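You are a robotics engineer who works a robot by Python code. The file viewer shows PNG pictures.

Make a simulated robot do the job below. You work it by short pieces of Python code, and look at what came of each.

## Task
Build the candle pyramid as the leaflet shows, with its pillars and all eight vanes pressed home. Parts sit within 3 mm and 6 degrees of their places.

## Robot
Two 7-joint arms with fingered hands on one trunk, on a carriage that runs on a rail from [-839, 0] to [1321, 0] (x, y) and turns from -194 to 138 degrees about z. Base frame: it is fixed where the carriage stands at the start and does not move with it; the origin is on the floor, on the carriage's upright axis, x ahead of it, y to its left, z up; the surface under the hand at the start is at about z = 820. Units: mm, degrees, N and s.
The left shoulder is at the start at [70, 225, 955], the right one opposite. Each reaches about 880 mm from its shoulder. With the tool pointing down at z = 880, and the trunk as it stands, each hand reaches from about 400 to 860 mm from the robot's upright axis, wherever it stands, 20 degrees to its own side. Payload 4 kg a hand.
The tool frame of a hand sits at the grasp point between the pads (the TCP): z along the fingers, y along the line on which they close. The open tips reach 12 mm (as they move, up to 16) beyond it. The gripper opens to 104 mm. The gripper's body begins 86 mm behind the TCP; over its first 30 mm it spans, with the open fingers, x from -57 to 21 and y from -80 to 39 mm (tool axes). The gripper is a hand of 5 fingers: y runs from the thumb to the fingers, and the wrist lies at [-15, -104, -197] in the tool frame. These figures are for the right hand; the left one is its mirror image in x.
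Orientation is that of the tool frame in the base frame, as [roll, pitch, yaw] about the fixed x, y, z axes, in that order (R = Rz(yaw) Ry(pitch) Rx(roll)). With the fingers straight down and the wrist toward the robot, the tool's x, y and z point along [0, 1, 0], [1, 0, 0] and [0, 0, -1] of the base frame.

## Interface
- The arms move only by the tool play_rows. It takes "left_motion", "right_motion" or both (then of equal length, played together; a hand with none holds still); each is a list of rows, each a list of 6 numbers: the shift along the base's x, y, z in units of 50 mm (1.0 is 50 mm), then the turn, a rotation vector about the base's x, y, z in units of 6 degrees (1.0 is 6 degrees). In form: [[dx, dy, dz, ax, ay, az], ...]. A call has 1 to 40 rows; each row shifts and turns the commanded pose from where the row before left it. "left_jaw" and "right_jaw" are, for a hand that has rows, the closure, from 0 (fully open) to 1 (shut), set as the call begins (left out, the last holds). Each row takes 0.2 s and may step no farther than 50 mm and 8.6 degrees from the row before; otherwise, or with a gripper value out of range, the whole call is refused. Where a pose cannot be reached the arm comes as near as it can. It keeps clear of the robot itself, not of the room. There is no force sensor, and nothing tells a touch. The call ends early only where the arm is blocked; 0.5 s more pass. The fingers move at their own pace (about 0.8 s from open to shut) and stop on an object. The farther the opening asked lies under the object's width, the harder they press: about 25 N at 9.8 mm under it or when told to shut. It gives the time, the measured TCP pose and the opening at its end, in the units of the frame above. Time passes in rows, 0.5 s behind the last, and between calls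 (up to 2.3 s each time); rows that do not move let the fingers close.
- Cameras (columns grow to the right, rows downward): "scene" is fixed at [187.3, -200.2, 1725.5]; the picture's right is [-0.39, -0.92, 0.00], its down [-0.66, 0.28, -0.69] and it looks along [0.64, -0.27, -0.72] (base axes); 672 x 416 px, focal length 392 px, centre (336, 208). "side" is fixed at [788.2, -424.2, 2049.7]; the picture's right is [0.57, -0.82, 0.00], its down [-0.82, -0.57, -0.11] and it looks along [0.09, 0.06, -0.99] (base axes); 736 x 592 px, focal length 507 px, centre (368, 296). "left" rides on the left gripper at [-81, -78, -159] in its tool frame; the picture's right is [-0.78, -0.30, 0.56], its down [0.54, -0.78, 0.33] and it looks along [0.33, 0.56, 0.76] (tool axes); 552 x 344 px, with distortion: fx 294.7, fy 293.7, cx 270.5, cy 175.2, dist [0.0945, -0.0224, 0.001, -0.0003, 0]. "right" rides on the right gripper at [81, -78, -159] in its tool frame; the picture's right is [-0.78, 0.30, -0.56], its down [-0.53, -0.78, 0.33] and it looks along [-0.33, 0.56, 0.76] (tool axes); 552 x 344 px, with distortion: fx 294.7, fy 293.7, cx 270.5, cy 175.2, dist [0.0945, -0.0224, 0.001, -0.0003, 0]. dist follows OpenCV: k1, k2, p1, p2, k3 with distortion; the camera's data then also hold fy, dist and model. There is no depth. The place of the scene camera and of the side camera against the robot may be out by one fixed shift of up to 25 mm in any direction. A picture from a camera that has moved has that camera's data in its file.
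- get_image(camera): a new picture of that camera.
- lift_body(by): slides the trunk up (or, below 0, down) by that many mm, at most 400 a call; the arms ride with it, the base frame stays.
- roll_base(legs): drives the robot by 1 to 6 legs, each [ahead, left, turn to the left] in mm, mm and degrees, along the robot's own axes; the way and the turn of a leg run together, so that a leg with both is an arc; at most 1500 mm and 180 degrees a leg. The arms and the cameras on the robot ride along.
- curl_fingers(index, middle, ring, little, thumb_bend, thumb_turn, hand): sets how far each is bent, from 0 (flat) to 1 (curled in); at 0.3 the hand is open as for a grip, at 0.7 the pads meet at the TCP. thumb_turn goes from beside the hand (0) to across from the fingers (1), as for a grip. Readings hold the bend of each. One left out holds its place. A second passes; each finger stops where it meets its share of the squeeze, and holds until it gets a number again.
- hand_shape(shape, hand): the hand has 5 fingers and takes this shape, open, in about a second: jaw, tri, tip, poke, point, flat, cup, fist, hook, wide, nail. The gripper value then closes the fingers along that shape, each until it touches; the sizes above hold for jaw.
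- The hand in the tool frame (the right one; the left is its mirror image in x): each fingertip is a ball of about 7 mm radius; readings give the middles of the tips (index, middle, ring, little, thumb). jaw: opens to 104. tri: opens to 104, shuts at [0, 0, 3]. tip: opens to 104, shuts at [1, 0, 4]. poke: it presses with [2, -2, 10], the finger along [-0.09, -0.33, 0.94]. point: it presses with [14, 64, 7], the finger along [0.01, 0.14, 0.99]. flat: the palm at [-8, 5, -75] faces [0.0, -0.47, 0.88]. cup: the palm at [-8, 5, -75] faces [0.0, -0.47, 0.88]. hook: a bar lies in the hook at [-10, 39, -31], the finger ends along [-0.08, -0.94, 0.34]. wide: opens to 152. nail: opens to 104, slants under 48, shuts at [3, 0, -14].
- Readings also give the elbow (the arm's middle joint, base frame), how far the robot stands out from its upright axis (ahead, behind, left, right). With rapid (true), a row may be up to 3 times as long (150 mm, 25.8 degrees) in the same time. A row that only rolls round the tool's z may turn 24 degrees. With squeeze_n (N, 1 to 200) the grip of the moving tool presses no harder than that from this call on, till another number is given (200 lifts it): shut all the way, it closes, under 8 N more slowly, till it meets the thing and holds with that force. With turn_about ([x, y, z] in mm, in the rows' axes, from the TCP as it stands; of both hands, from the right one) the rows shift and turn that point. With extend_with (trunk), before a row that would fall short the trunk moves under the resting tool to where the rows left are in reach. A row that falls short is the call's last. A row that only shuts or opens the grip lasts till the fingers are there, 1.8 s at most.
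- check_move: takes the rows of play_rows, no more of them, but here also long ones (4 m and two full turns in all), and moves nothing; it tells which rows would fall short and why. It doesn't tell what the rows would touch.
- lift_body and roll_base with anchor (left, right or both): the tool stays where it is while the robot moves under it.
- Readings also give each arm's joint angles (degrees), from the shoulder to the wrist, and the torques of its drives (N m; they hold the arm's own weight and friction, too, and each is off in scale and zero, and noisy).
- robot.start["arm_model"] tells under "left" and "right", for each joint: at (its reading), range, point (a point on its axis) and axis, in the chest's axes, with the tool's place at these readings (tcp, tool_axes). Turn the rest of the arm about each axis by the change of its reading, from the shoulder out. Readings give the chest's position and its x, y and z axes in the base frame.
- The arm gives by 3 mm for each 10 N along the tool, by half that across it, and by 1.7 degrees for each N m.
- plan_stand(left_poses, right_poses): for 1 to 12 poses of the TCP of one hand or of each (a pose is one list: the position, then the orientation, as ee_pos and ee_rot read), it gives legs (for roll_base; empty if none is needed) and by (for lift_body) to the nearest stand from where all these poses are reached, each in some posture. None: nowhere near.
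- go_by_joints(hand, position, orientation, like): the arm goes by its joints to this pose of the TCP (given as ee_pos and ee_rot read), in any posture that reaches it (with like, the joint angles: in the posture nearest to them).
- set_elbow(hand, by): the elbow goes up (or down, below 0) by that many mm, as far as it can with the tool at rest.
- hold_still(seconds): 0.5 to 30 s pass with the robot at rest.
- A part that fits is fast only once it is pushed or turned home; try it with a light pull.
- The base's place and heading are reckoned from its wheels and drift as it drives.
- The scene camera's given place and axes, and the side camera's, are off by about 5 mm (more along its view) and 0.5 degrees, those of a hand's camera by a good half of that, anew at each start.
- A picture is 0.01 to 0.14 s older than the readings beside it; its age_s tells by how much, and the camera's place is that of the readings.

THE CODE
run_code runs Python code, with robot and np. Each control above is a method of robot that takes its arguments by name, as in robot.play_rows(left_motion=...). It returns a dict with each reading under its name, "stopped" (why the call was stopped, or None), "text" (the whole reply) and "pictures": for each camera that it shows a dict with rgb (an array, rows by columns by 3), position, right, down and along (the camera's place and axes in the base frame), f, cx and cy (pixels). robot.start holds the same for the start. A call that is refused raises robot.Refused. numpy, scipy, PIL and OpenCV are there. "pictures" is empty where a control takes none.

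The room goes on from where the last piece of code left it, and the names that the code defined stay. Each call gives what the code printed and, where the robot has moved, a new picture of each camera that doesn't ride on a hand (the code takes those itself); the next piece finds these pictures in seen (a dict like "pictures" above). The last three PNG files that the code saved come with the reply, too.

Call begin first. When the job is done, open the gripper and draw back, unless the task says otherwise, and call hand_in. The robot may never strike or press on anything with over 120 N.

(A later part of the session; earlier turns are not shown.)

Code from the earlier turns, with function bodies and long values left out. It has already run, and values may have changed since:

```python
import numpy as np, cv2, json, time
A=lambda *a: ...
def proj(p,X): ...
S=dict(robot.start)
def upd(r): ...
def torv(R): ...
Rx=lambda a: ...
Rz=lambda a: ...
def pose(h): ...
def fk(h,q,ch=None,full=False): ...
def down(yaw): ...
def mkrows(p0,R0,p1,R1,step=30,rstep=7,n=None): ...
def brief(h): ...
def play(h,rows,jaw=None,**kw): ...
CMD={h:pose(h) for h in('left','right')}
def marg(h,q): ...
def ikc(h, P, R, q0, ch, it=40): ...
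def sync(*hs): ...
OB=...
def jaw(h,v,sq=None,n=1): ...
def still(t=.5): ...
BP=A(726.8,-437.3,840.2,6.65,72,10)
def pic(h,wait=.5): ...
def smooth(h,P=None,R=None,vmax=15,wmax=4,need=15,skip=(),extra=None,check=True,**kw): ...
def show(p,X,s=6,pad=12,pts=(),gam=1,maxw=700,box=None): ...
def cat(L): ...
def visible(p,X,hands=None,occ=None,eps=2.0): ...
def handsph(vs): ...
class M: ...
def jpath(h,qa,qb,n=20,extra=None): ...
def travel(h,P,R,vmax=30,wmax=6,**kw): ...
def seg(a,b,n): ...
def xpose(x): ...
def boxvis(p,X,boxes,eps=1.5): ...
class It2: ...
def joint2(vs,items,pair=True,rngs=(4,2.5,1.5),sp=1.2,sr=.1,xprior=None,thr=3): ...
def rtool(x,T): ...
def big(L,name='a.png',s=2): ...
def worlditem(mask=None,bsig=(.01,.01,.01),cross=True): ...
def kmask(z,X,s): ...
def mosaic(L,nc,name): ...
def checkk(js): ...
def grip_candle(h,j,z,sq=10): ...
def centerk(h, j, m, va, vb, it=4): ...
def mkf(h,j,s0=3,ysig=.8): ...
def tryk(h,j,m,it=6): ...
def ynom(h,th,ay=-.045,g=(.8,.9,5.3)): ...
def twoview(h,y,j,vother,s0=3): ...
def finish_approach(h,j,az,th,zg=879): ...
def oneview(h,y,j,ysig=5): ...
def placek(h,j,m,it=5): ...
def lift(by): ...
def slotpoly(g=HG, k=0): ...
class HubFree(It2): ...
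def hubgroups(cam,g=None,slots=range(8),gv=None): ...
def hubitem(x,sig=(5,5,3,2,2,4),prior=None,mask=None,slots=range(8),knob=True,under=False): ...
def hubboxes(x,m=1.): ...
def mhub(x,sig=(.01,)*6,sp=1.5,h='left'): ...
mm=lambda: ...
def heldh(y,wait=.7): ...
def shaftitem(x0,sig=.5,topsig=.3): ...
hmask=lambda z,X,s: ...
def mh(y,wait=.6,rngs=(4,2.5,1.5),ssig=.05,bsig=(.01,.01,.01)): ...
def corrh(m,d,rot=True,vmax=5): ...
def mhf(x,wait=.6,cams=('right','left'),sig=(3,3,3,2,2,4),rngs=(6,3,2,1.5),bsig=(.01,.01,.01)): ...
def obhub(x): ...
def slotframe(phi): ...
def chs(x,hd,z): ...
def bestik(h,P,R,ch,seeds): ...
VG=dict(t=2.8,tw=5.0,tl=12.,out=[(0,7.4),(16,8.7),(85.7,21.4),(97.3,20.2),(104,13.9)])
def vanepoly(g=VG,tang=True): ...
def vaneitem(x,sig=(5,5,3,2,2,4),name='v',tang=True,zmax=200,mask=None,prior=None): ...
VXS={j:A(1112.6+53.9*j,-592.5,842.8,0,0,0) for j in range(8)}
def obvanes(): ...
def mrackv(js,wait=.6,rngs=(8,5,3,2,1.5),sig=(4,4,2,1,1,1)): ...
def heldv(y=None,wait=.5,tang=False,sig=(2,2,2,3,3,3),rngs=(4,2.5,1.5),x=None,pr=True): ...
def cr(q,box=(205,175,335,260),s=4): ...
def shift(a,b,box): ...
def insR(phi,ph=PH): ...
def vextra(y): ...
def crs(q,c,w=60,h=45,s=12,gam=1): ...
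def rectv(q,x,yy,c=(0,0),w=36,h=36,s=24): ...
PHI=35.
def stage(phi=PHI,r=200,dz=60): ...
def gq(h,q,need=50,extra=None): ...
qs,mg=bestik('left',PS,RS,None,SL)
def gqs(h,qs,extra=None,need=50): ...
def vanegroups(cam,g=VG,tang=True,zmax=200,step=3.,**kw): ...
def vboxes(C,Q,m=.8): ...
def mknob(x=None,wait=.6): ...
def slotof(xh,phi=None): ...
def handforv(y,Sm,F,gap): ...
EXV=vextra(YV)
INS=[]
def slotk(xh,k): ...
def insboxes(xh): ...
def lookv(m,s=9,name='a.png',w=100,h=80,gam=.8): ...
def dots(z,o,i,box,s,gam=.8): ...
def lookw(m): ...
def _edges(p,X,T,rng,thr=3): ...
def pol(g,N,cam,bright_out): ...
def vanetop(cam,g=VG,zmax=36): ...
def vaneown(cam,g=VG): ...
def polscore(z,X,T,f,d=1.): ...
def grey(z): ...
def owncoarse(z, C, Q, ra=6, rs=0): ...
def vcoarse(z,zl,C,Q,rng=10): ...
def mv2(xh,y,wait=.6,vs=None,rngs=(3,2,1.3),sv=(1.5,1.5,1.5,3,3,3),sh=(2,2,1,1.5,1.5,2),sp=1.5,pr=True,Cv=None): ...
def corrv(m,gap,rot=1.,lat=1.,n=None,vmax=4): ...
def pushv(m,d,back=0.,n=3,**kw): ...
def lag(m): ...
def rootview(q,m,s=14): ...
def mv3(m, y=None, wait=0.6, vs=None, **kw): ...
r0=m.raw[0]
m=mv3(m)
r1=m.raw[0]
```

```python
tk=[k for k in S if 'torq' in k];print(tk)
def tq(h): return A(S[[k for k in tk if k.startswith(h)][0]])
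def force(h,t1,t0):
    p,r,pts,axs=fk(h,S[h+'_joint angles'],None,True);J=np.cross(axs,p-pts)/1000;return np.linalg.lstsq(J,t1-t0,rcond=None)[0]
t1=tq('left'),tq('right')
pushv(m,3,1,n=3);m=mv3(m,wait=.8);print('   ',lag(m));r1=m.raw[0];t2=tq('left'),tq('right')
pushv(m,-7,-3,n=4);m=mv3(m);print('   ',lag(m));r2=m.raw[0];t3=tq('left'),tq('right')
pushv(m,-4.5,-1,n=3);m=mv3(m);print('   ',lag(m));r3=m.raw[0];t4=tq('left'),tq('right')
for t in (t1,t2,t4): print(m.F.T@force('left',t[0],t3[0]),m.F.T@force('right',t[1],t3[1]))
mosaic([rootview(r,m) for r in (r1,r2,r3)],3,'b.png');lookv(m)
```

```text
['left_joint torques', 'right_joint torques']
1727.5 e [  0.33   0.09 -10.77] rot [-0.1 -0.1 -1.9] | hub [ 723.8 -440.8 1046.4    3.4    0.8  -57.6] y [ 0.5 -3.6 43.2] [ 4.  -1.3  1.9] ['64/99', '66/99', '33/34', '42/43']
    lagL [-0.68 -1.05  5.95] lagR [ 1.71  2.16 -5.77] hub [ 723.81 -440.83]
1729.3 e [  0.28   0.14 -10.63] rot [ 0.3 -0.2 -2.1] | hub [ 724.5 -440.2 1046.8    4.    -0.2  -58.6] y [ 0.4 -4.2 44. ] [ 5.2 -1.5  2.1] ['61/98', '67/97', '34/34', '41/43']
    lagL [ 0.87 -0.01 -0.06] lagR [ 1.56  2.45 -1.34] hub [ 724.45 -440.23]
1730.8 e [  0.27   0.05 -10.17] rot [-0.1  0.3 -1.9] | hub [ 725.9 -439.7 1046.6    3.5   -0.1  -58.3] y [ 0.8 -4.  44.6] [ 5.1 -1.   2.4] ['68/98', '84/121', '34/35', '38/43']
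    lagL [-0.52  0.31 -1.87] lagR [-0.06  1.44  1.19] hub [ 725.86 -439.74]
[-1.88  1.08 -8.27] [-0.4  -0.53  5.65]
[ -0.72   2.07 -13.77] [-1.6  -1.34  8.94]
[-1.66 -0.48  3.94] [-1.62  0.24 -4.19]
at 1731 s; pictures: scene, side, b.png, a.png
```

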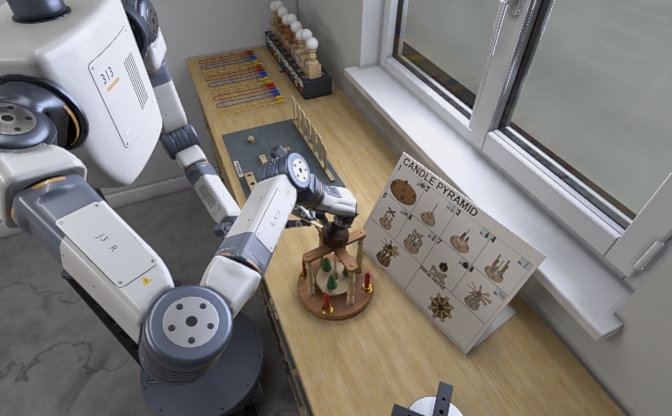

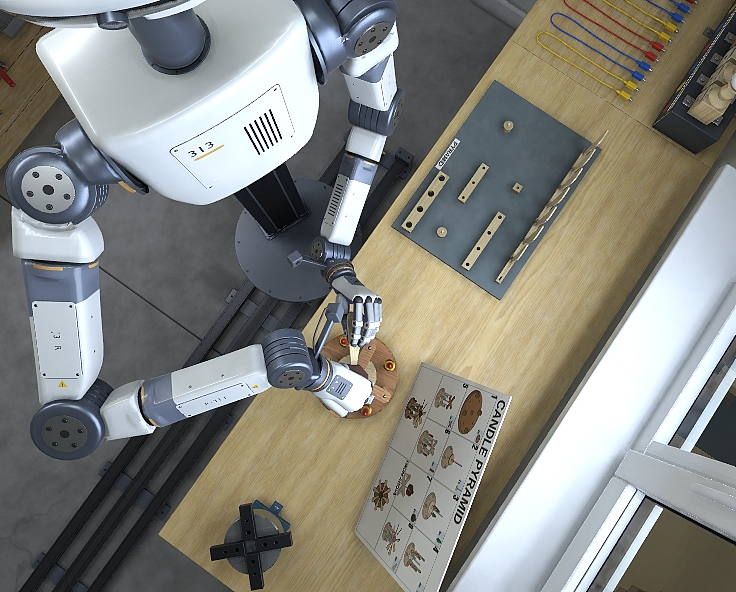

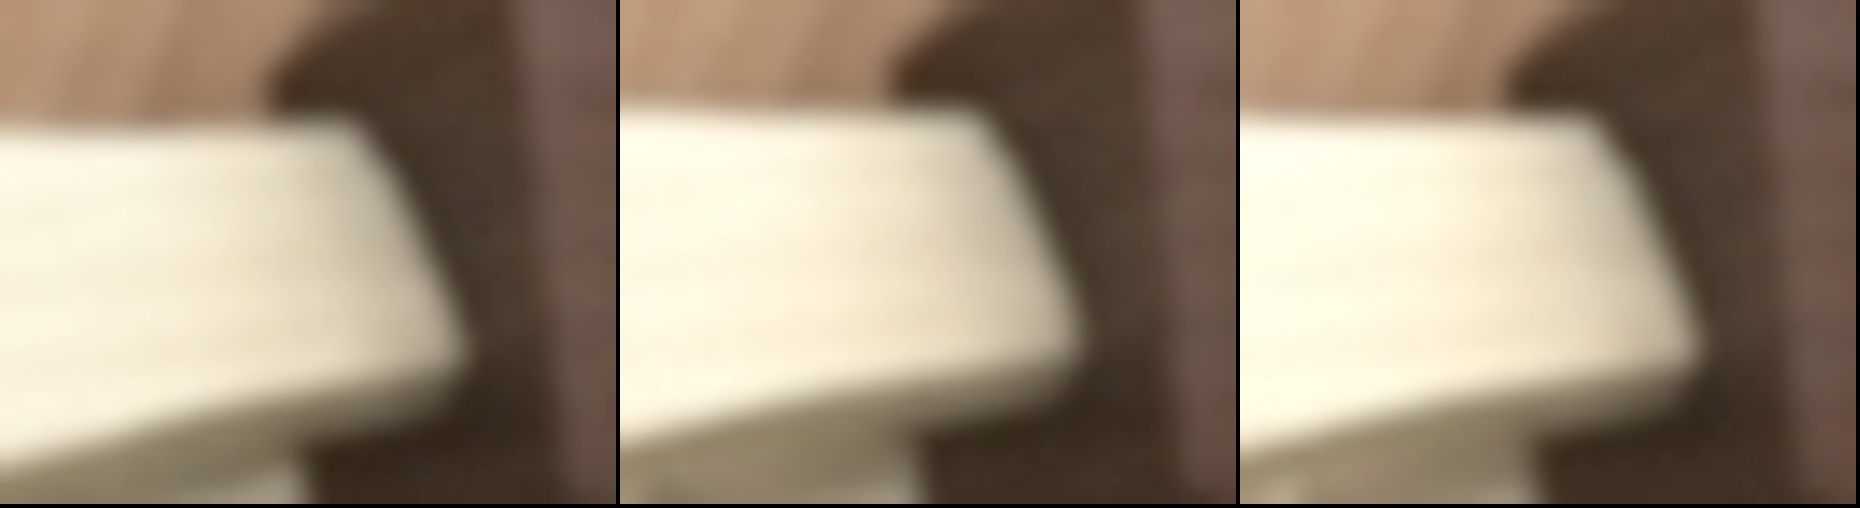

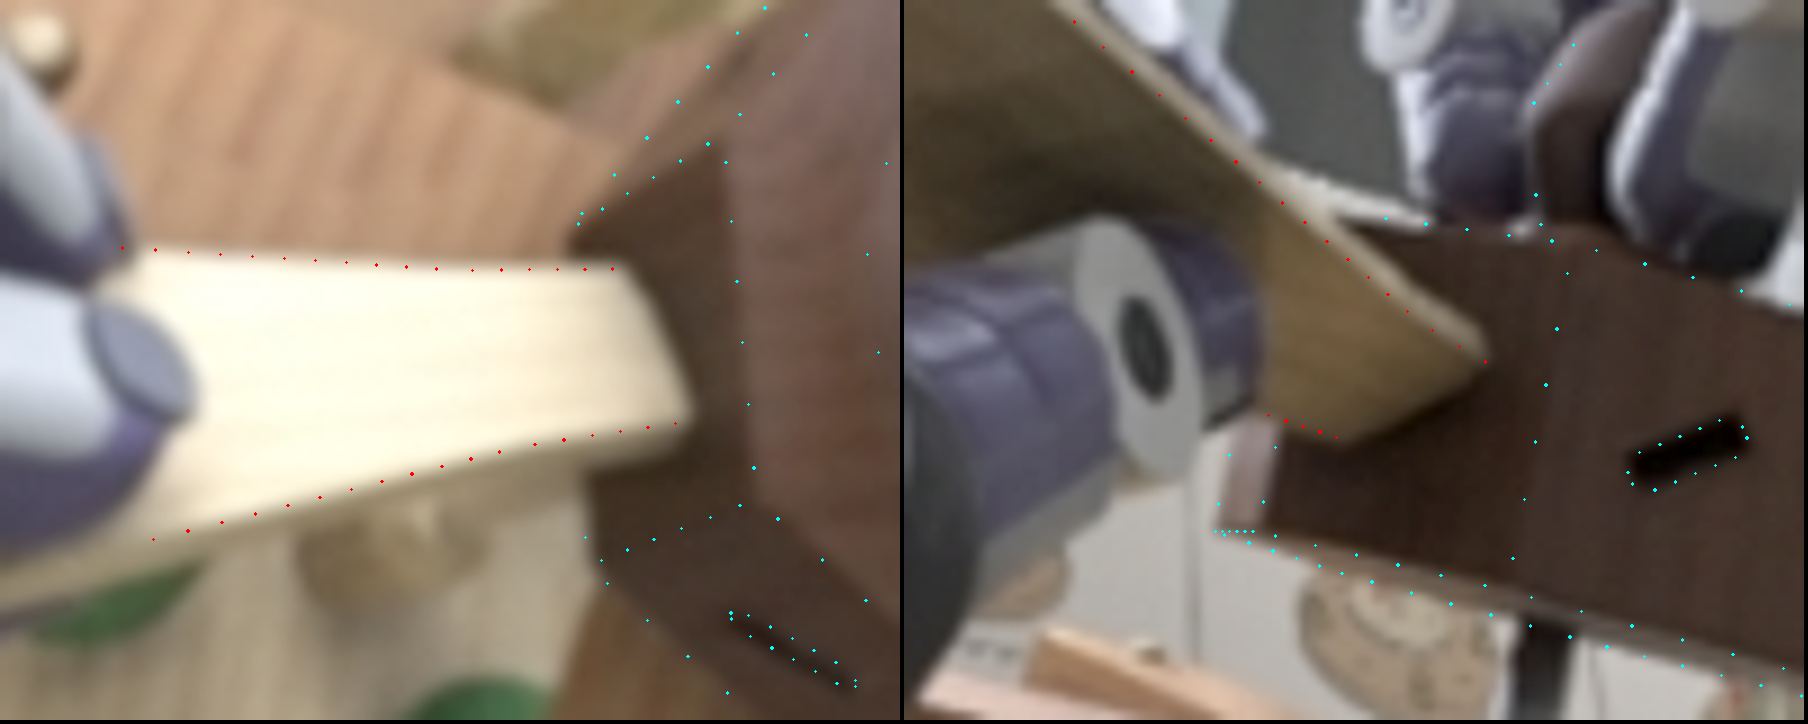

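```python
pushv(m,3,1,n=3)
def obins(xh):
    for k in range(8):
        for i in range(5): OB.pop('w%d_%d'%(k,i),None)
    for k in INS:
        Sm,F=slotk(xh,k)
        for i,(C,Q,hs) in enumerate(vboxes(Sm,F,.5)[1:]): OB['w%d_%d'%(k,i)]=('o',C,Q,hs)
    OB['hub']=('o',A(xh[0],xh[1],xh[2]-14),Rz(xh[5]),A(30,12.5,15.));OB['hub2']=('o',A(xh[0],xh[1],xh[2]-14),Rz(xh[5]+90),A(30,12.5,15.))
    OB['hub3']=('o',A(xh[0],xh[1],xh[2]-14),Rz(xh[5]+45),A(30,12.5,15.));OB['hub4']=('o',A(xh[0],xh[1],xh[2]-14),Rz(xh[5]+135),A(30,12.5,15.))
HSK=('hub','hub2','hub3','hub4','knob','shaft')
def release_v(m):
    g=jaw('left',.82,n=3);print('gap',g)
    smooth('left',CMD['left'][0]+m.F[:,2]*105,vmax=12,check=False)
    if m.k not in INS: INS.append(m.k)
    obins(m.x)
release_v(m);print(INS)
def mrot(xh,wait=.6,cams=('right','left'),sig=(2,2,1,2,2,3),world=False,rngs=(6,3,2,1.5),vs=None):
    if vs is None: still(wait);vs=[pic(c,0) for c in cams]
    H=hubitem(xh,sig,slots=[k for k in range(8) if k not in INS],mask=lambda z,X,s:boxvis(z,X,insboxes(s['h']),.1));H.occ=[]
    its=[H]+([worlditem(lambda z,X,s:hmask(z,X,s)&boxvis(z,X,insboxes(s['h']),.1))] if world else [])
    vs2,o=joint2(vs,its,rngs=rngs,sp=1.5 if world else .3,sr=.15,thr=2,pair=len(vs)==2)
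    m=M();m.x=o['h'];m.vs=vs2;m.raw=vs;m.o=o;m.T=vs2[0]['T'];C,Q=xpose(m.x);m.k=m.T[1].T@(C+Q@A(0,0,16)-m.T[0])
    print('hub',m.x,'knob in tool',m.k,list(o['inl'].values()),o['D'][0][:3]);return m
mr=mrot(m.x,world=True);big(mr.raw)
```

```text
gap 19.3
[2]
hub [ 724.19 -440.69 1046.54    3.82   -1.55  -61.84] knob in tool [-0.81 -0.21 -1.93] ['57/96', '84/117', '105/180', '93/128'] [-0.12 -1.19  0.2 ]
at 1737 s; pictures: scene, side, a.png
```

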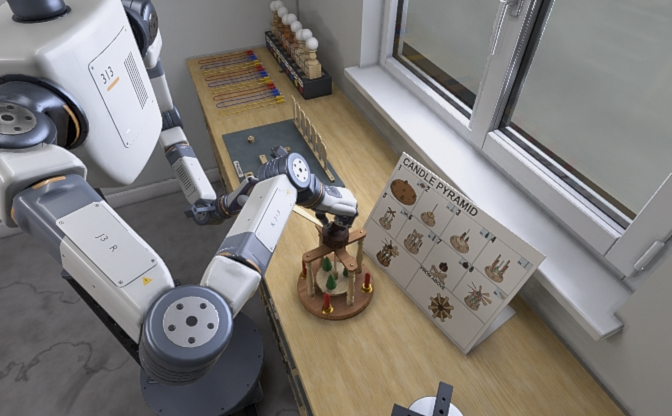

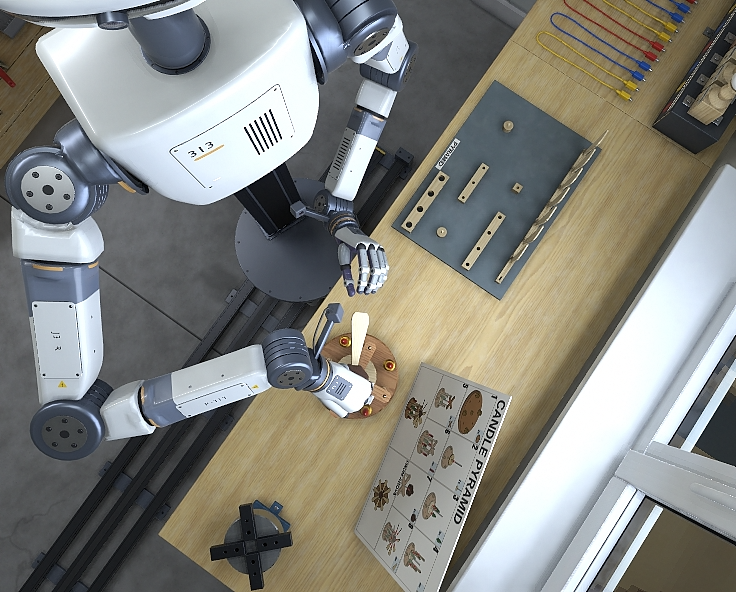

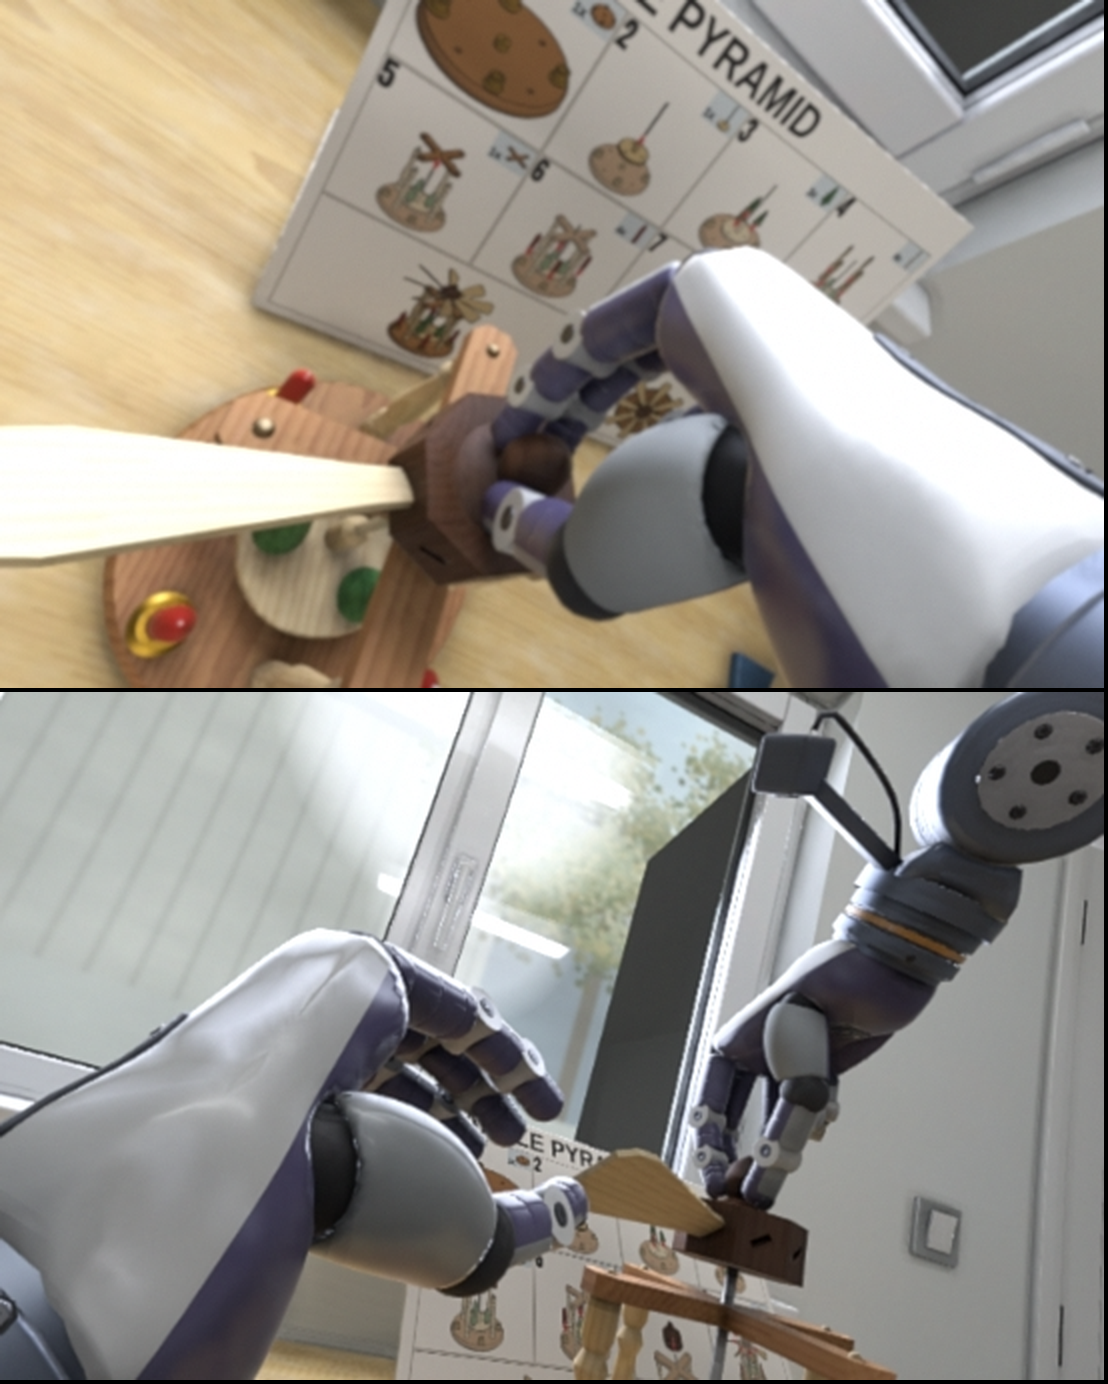

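```python
KT=A(-.6,-.3,-.6)
def letgo():
    p0,R0=CMD['right'];play('right',mkrows(p0,R0,p0+A(0,0,2.5),R0,n=2));jaw('right',.62,n=3)
    smooth('right',CMD['right'][0]+A(0,0,3),check=False)
letgo();mr=mrot(mr.x,world=True)
smooth('right',None,down(-44),wmax=6,check=False)
mr=mrot(mr.x,world=True);print(brief('right'))
mosaic([show(v,np.vstack(list(mr.o['X'][i].values())),pad=10,maxw=900) for i,v in enumerate(mr.vs)],2,'a.png')
```

```text
hub [ 726.3  -439.3  1046.45    0.93    3.5   -65.58] knob in tool [ 2.57 -1.29  1.43] ['62/98', '83/108', '101/181', '95/128'] [-0.7  -0.81  0.4 ]
hub [ 726.54 -439.62 1046.82   -0.01    3.94  -65.53] knob in tool [3.44 0.73 0.97] ['64/116', '82/108', '120/208', '91/128'] [-0.86 -1.97  0.01]
right pos [ 725.6 -439.2 1063.3] rot [179.9   0.3  45.6] gap 40.5 q [ 70.  43. -89. 106.  76. -45.  -5.]
at 1744 s; pictures: scene, side, a.png
```

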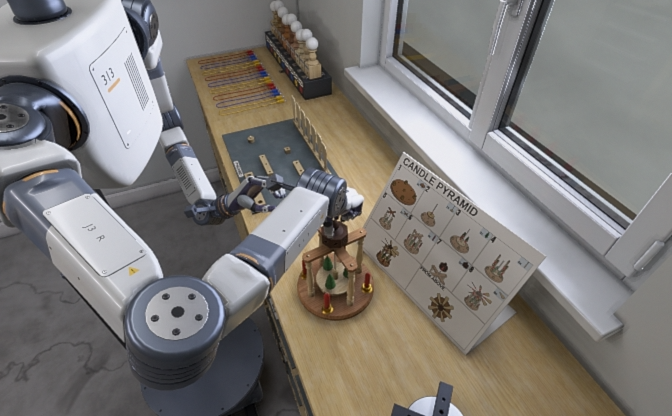

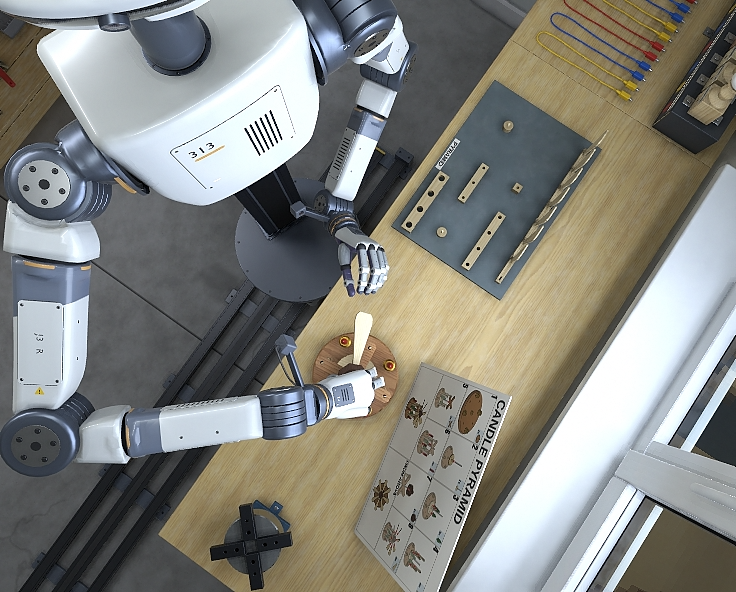

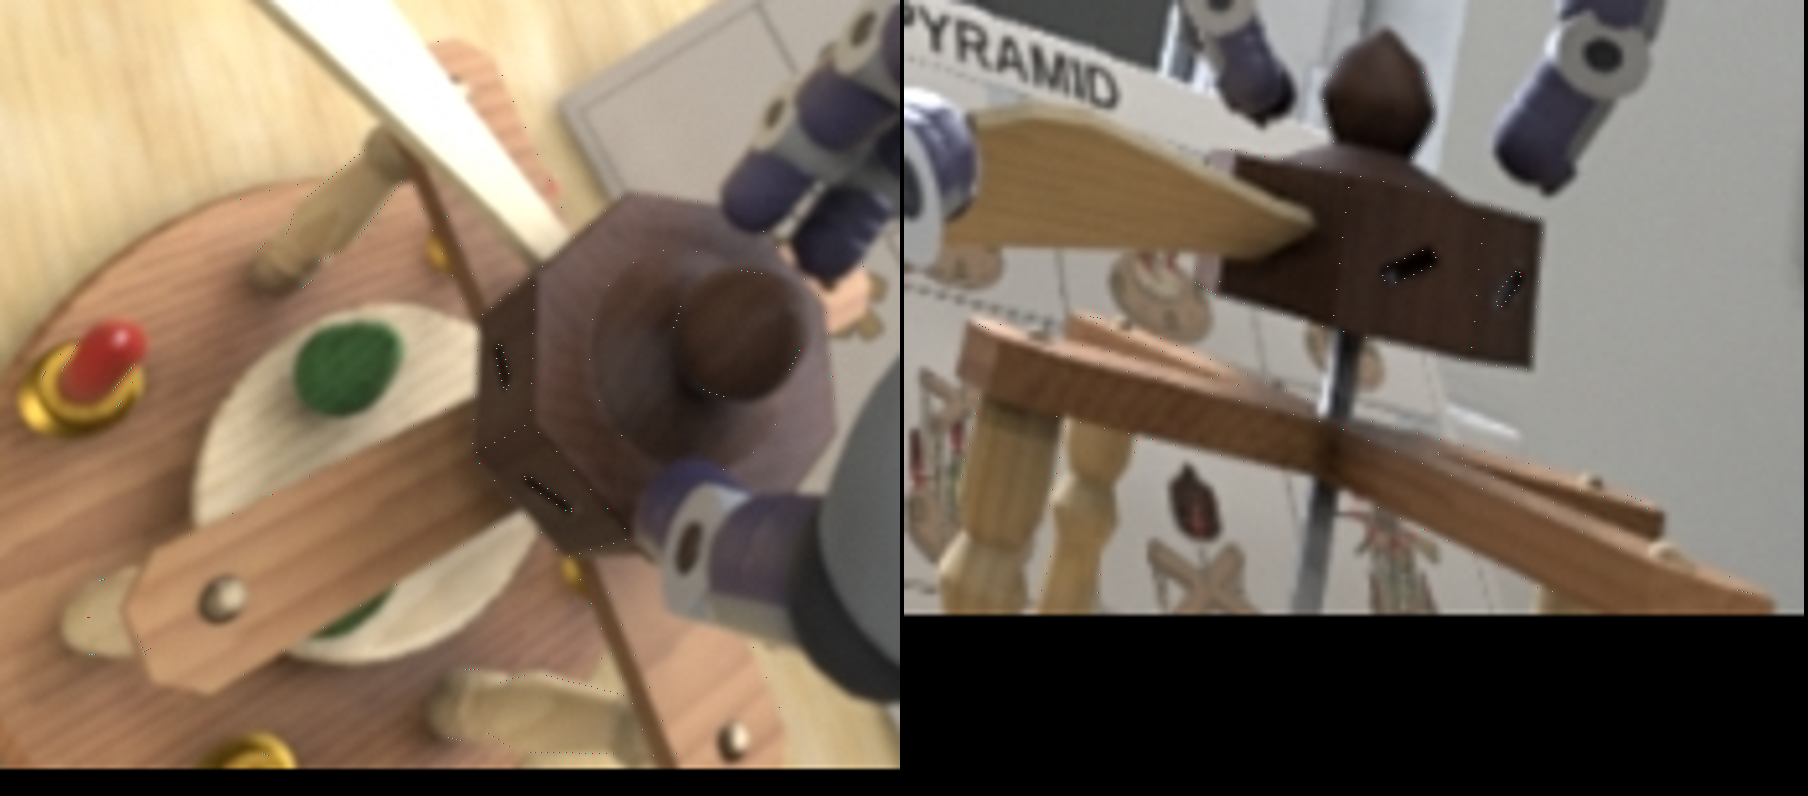

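```python
KN=lambda:A(BP[0]+.1,BP[1]+.2,1062.5)
def regrip(mr,knext,yaw0=None):
    T=mr.T;d=KN()-(T[0]+T[1]@KT);print('centre by',d)
    p0,R0=CMD['right'];play('right',mkrows(p0,R0,p0+d,R0,n=3))
    jaw('right',.76,sq=18,n=1);print('gap',jaw('right',1,sq=18,n=3))
    mr=mrot(mr.x,cams=('right',),world=True,sig=(2,2,1,3,3,3))
    a=(PHI-(mr.x[5]+45*knext)+180)%360-180;print('turn',a);assert -62<a<15
    smooth('right',None,Rz(a)@CMD['right'][1],wmax=4,check=False)
    x=mr.x.copy();x[5]+=a;x[3:5]=(Rz(a)@A(x[3],x[4],0))[:2]
    mr=mrot(x,cams=('right',),world=True,sig=(2,2,1,3,3,4),rngs=(7,4,2,1.5))
    T=mr.T;d=KN()-(T[0]+T[1]@A(KT[0],KT[1],-2.3));d[2]-=2.2;d[:2]*=.7;print('press by',d)
    p0,R0=CMD['right'];play('right',mkrows(p0,R0,p0+d,R0,n=4))
    mr=mrot(mr.x,cams=('right',),world=True);print('slot az',mr.x[5]+45*knext,brief('right'),'lag',pose('right')[0]-CMD['right'][0]);obins(mr.x);return mr
mr=regrip(mr,3)
mosaic([show(v,np.vstack(list(mr.o['X'][i].values())),pad=10,maxw=900) for i,v in enumerate(mr.vs)],2,'a.png')
```

```text
centre by [ 0.53  1.35 -1.85]
gap 10.8
hub [ 724.83 -438.91 1048.93    2.03    3.6   -65.81] knob in tool [ 1.06 -0.45 -2.79] ['63/105', '137/211'] [-0.04 -2.12  0.03]
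turn -34.185909048521864
hub [ 725.75 -439.07 1049.56    4.28    1.4  -105.09] knob in tool [ 0.61 -0.71 -3.32] ['78/116', '132/224'] [-0.4  -1.03  1.06]
press by [-0.3   0.33 -4.19]
hub [ 725.86 -438.89 1049.42    3.8     1.06 -105.1 ] knob in tool [ 0.53 -0.9  -3.62] ['69/114', '125/221'] [-0.04 -1.81  1.07]
slot az 29.896342940297558 right pos [ 725.2 -438.5 1060.8] rot [179.5   0.1  11.7] gap 10.9 q [ 63.  42. -85. 115.  40. -59.  48.] lag [-0.52  0.    2.88]
at 1754 s; pictures: scene, side, a.png
```

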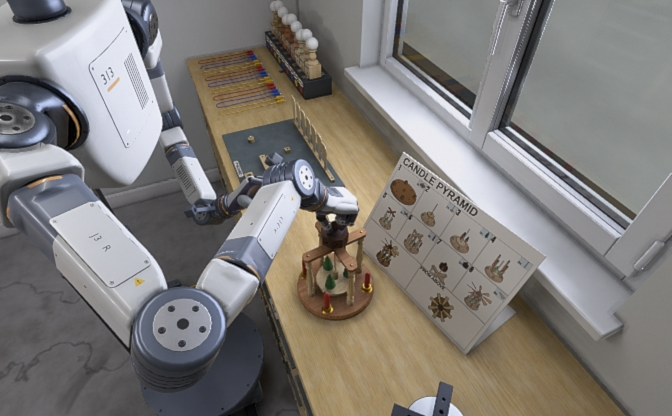

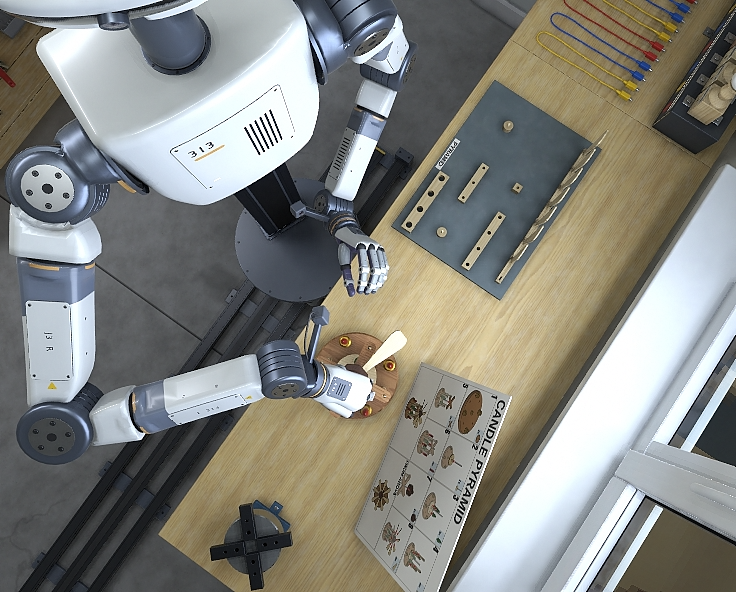

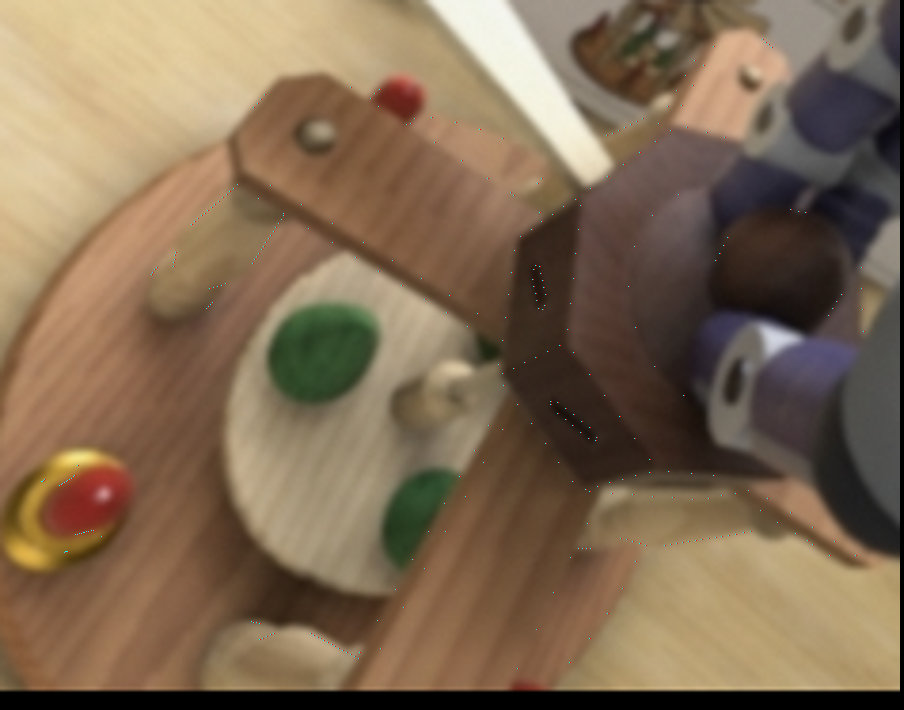

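```python
mr=mrot(mr.x,world=True)
big(mr.raw[1:],'b.png');mosaic([show(v,np.vstack(list(mr.o['X'][i].values())),pad=10,maxw=900) for i,v in enumerate(mr.vs)],2,'a.png');print(A(S['right_fingertips']))
```

```text
hub [ 725.22 -440.02 1046.61    2.07    0.64 -102.59] knob in tool [-0.04 -0.54 -1.63] ['56/103', '81/106', '135/220', '93/128'] [-0.22 -2.03  0.31]
[[  8.8  10.7   4.6]
 [ -8.8  11.1   3.6]
 [-25.1  -4.1 -65.1]
 [-37.1  -4.6 -70.4]
 [ -0.4 -13.5   3.5]]
at 1755 s; pictures: scene, side, b.png, a.png
```

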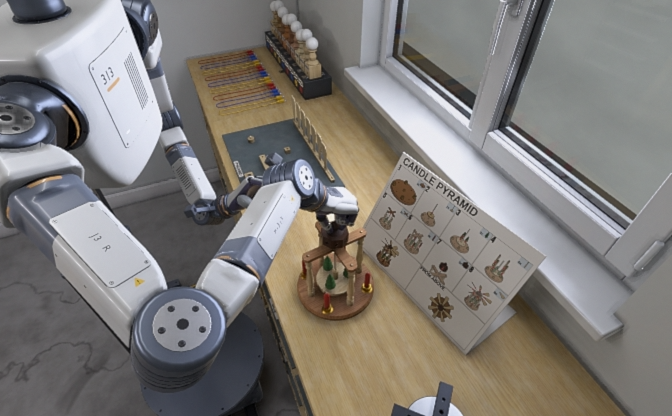

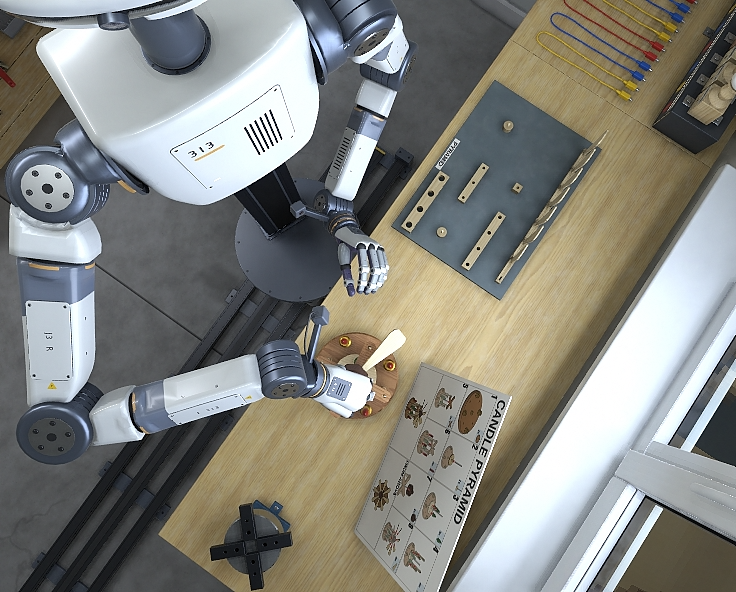

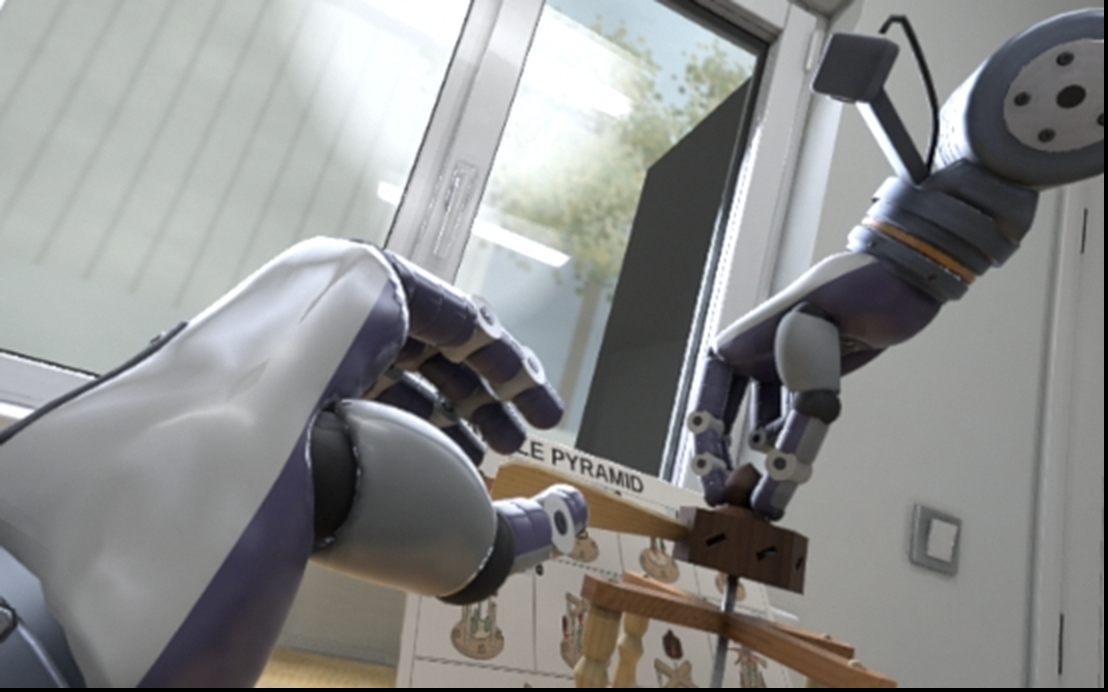

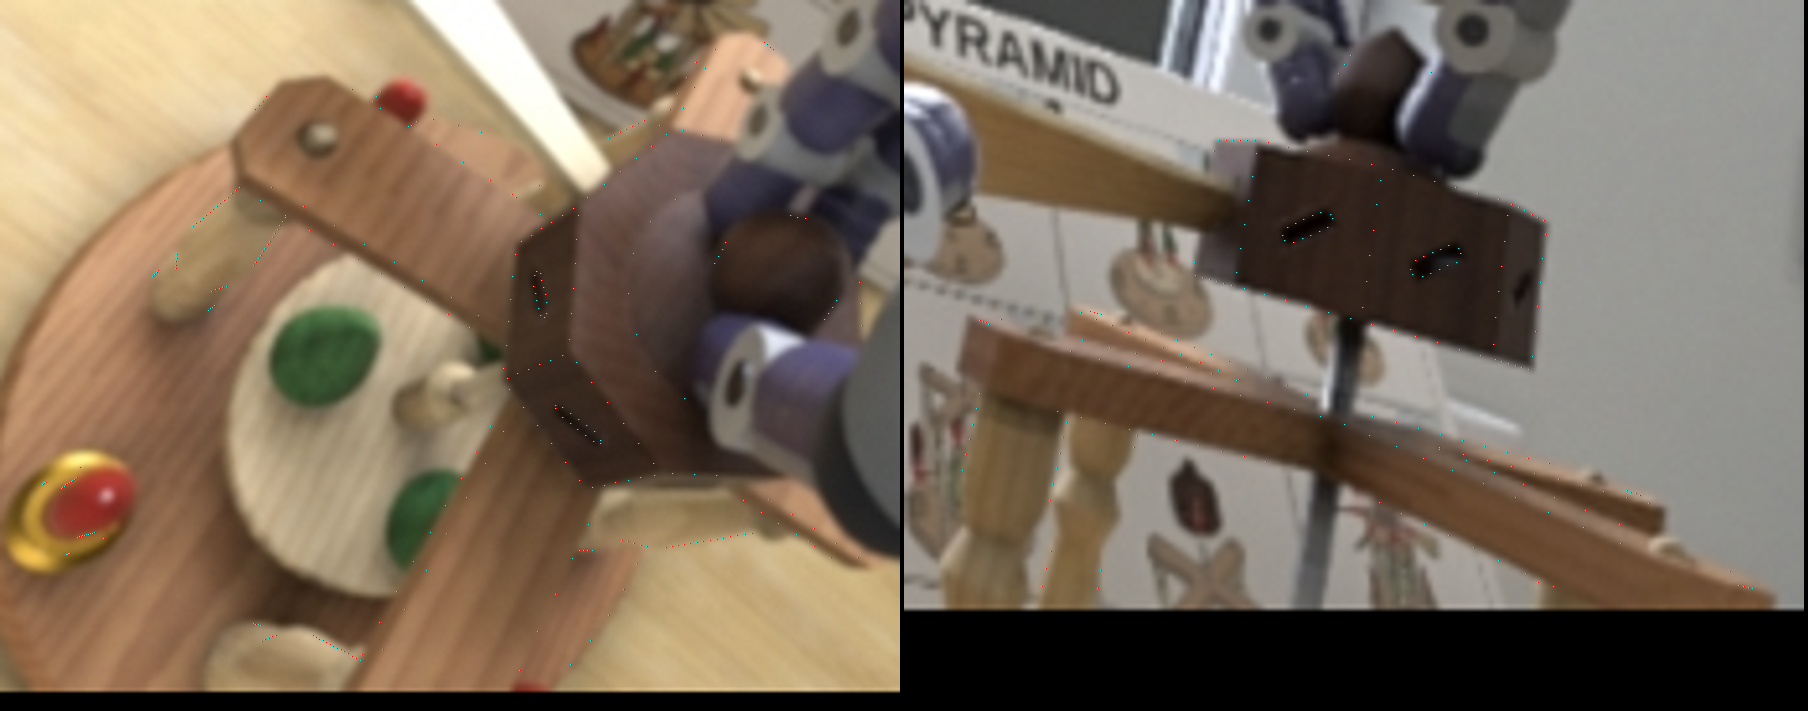

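```python
QS=qs.copy()
def hoverq(j,z=1040):
    P,R=A(VXS[j][0]-1.5,VXS[j][1],z),down(-90);q,mg=ikc('left',P,R,A(22,62,-48,111,21,-66,74),None);return P,R,q,mg
def route(qa,qb,extra=None,n=4,tries=60,seed=0):
    rng=np.random.default_rng(seed);best=None
    for i in range(tries):
        qm=(qa+qb)/2+(rng.normal(0,1,7)*A(12,12,12,10,15,0,15) if i else 0)
        if marg('left',qm).min()<10: continue
        c1,s1,z1=jpath('left',qa,qm,8,extra);c2,s2,z2=jpath('left',qm,qb,8,extra)
        sc=min(c1[0],c2[0],s1,s2,90)-.15*np.abs(qm-(qa+qb)/2).sum()
        if best is None or sc>best[0]: best=(sc,qm,c1,c2,s1,s2,z1,z2)
        if i==0 and sc>70: break
    print('route',best[1].round(),best[2:]);qm=best[1]
    return [qa+(qm-qa)*.4,qa+(qm-qa)*.8,qm+(qb-qm)*.2,qm+(qb-qm)*.6,qb]
for j in (1,4,7):
    P,R,q,mg=hoverq(j);print(j,q.round(),mg);W=route(QS,q,EXV)
    print([fk('left',w,None)[0].round().tolist() for w in W])
```

```text
1 [ 34.  78. -58. 117.  31. -60.  76.] 26.76813971601817
route [ 12.  63. -57. 115.  40.   2.  39.] ((np.float64(53.4), 'w2_4'), (np.float64(29.2), 'v1'), 131, 176, 1010, 990)
[[908.0, -370.0, 1081.0], [918.0, -400.0, 1031.0], [970.0, -456.0, 996.0], [1056.0, -528.0, 996.0], [1164.0, -593.0, 1040.0]]
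4 [ 30.  98. -67. 108.  40. -30.  71.] 36.02020144023456
route [  7.  67. -64. 129.  44.  17.  14.] ((np.float64(104.3), 'w2_4'), (np.float64(29.2), 'v4'), 114, 124, 1081, 984)
[[912.0, -338.0, 1114.0], [910.0, -313.0, 1094.0], [971.0, -355.0, 1028.0], [1125.0, -484.0, 985.0], [1326.0, -593.0, 1040.0]]
7 [ -2. 106. -55.  85.  13.   5. 104.] 40.768752773189135
route [ -4. 106. -65. 105.  28.  34.  53.] ((np.float64(82.8), 'hstand'), (np.float64(29.2), 'v7'), 140, 480, 991, 995)
[[1030.0, -356.0, 1034.0], [1191.0, -386.0, 990.0], [1326.0, -444.0, 995.0], [1405.0, -517.0, 1003.0], [1488.0, -593.0, 1040.0]]
at 1755 s; pictures: none, as the robot has not moved
```

```python
PS2,RS2=stage(15,310,120),insR(18,30);QS2,mg=ikc('left',PS2,RS2,QS,None);print(PS2,QS2.round(),mg)
def torack(j):
    travel('left',PS2,RS2,need=15,vmax=35)
    P,R,q,mg=hoverq(j,1085)
    if not gqs('left',route(A(S['left_joint angles']),q),need=45): raise RuntimeError('route')
    jaw('left',.72,sq=12,n=1)
    smooth('left',A(P[0],P[1],985),R,vmax=20)
def mrack1(j,wait=.6,rngs=(4,2.5,1.5)):
    vs,o=mrackv([j],wait,rngs=rngs,sig=(3,3,.05,.1,.1,.1));m=M();m.x=o['v%d'%j];m.vs=vs;m.o=o;m.T=vs[0]['T'];m.y=rtool(m.x,m.T);print('   in tool',m.y[0]);return m
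torack(1)
mk1=mrack1(1);mosaic([show(mk1.vs[0],np.vstack(list(mk1.o['X'][0].values())),pad=30,maxw=900)],1,'a.png')
```

```text
[1024.29 -360.03 1152.43] [-17.  66. -53. 119.  50.  73.   8.] 24.60885833538677
left pos [1023.7 -361.1 1152.6] rot [ 89.9  29.9 -72.2] gap 19.1 q [-20.  65. -49. 119.  49.  72.   9.] (np.float64(163.5), 'krack')
route [ 10.  73. -54. 120.  43.   4.  42.] ((np.float64(94.4), 'w2_4'), (np.float64(92.2), 'v1'), 171, 209, 1045, 1031)
jpath (np.float64(132.5), 'w2_4') 171 1110
left pos [ 973.  -377.8 1109. ] rot [111.5  32.9 -76.7] gap 19.1 q [ -7.  68. -52. 119.  47.  45.  22.] None elbow [1445.4, -260.4, 1261.8]
jpath (np.float64(95.8), 'w2_4') 171 1063
left pos [ 966.3 -410.6 1063.5] rot [138.7  34.4 -66.3] gap 19.1 q [  5.  72. -54. 120.  46.  18.  34.] None elbow [1440.6, -289.4, 1278.0]
jpath (np.float64(94.1), 'w2_4') 195 1033
left pos [1001.3 -468.9 1033.4] rot [163.9  28.2 -46.8] gap 19.1 q [ 16.  74. -55. 120.  45.  -9.  46.] None elbow [1437.3, -305.1, 1302.7]
jpath (np.float64(94.6), 'v1') 231 1030
left pos [1071.4 -535.8 1038.7] rot [178.2  14.7 -24.7] gap 19.1 q [ 25.  77. -53. 120.  40. -36.  60.] None elbow [1444.2, -313.7, 1325.7]
jpath (np.float64(92.2), 'v1') 246 1038
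left pos [1163.1 -592.7 1085.7] rot [180.    0.   -0.1] gap 19.1 q [ 37.  80. -56. 121.  38. -64.  73.] None elbow [1446.3, -320.6, 1349.6]
1 [1166.6  -591.03  842.8    -0.18    0.15    0.01]
{'l0v1': '32/80'}
   in tool [  1.99  -1.55 143.01]
at 1768 s; pictures: scene, side, a.png
```

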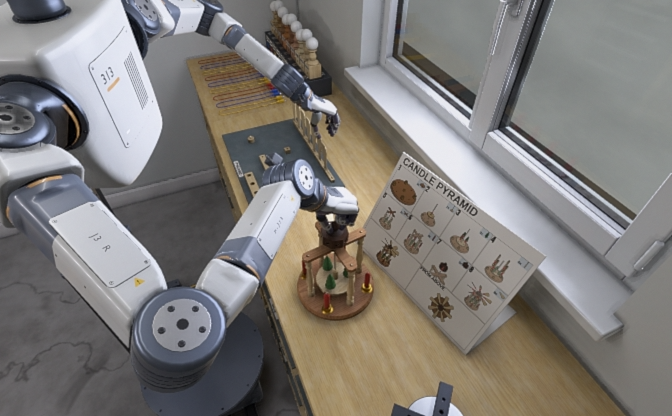

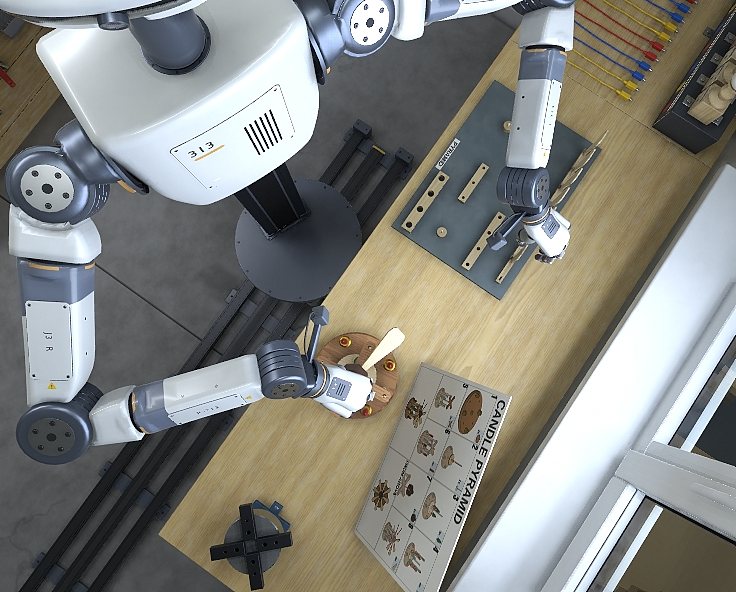

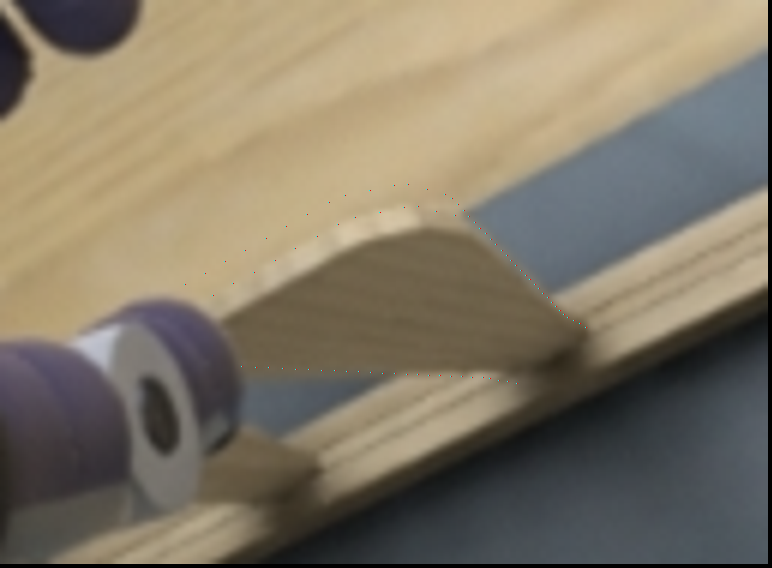

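```python
def vanerack(cam,g=VG):
    s=np.sign(cam[1]);sx=np.sign(cam[0]);b=s*g['t']/2;w=lambda z:np.interp(z,*zip(*g['out']));G=[]
    for z0,z1,n in((3,11,3),(16,84,14),(87.5,96,5),(98,103.2,5)):
        G.append(pol(seg((sx*w(z0),b,z0),(sx*w(z1),b,z1),n),(sx,0,.3),cam,True))
    G.append(pol(seg((sx*12,b,104),(-sx*6,b,104),8),(0,0,1),cam,True))
    G.append(pol(seg((-sx*w(3),b,3),(-sx*w(11),b,11),4),(-sx,0,0),cam,True));G.append(pol(seg((-sx*w(14),b,14),(-sx*w(70),b,70),14),(-sx,0,0),cam,True))
    return G
def mrack1(j,wait=.6,q=None,search=True):
    q=pic('left',wait) if q is None else q;x=VXS[j].copy();x0=x.copy();x0[3:]=0
    if search:
        f=grey(q);C,Q=xpose(x);X,T=cat(vanerack(Q.T@(q['position']-C)));vis=visible(q,X@Q.T+C,handsph([q])[0],occ=[]);X,T=X[vis],T[vis];out=[]
        for dx in np.arange(-4,4.1,.8):
            for dy in np.arange(-4,4.1,.8):
                for rx in np.arange(-3,3.1,.6):
                    Q=Rx(rx);out.append((polscore(q,X@Q.T+C+A(dx,dy,0),T@Q.T,f),dx,dy,rx))
        out.sort(reverse=True);x[:2]+=out[0][1:3];x[3:]=A(out[0][3],0,0)
    I=It2('v',x,local=lambda v,z:vanerack(xpose(v)[1].T@(z['position']-xpose(v)[0])),pose=xpose,prior=lambda v:(v-x0)/A(3,3,.4,2,.7,1),gate=.3);I.occ=[]
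    vs,o=joint2([q],[I],pair=False,sp=.01,sr=.001,rngs=(3,2,1.5),thr=2)
    m=M();m.x=o['v'];m.vs=vs;m.raw=q;m.o=o;m.T=vs[0]['T'];m.y=rtool(m.x,m.T);print(j,m.x,list(o['inl'].values()),'in tool',m.y[0]);return m
mk1=mrack1(1,0)
def lookr(m,name='a.png'):
    X=np.vstack(list(m.o['X'][0].values()));uv=proj(m.vs[0],X);a=(uv.min(0)-18).astype(int);b=(uv.max(0)+18).astype(int);return dots(m.vs[0],m.o,0,(a[0],a[1],b[0],b[1]),6,1)
mosaic([lookr(mk1)],1,'a.png')
```

```text
1 [1164.66 -591.8   842.82   -2.35    1.25   -0.13] ['39/53'] in tool [  0.06  -0.76 142.99]
at 1768 s; pictures: a.png
```

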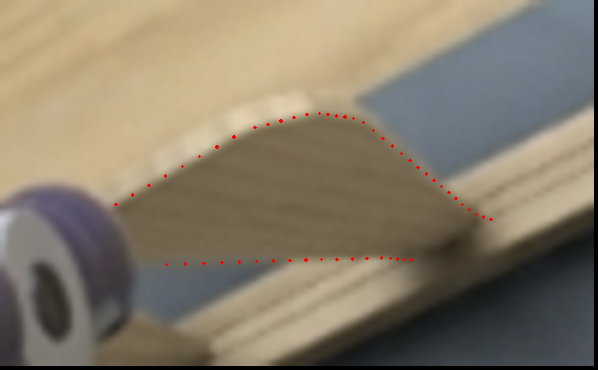

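```python
VXS[1]=mk1.x.copy()
smooth('left',CMD['left'][0]+A(0,0,25),vmax=20)
P,R,q,mg=hoverq(7,1010);smooth('left',P,R,vmax=30);smooth('left',A(P[0],P[1],985),R,vmax=15);print(brief('left'))
mk1=mrack1(7);mosaic([lookr(mk1)],1,'a.png');big([mk1.raw],'b.png')
```

```text
left pos [1489.  -593.9  985.7] rot [-179.9   -0.1   -0.3] gap 27.4 q [-26. 101. -36.  79.  59.   7.  59.]
7 [1490.99 -593.92  842.81   -0.43    0.14   -0.17] ['34/53'] in tool [  1.86   0.34 142.72]
at 1774 s; pictures: scene, side, a.png, b.png
```

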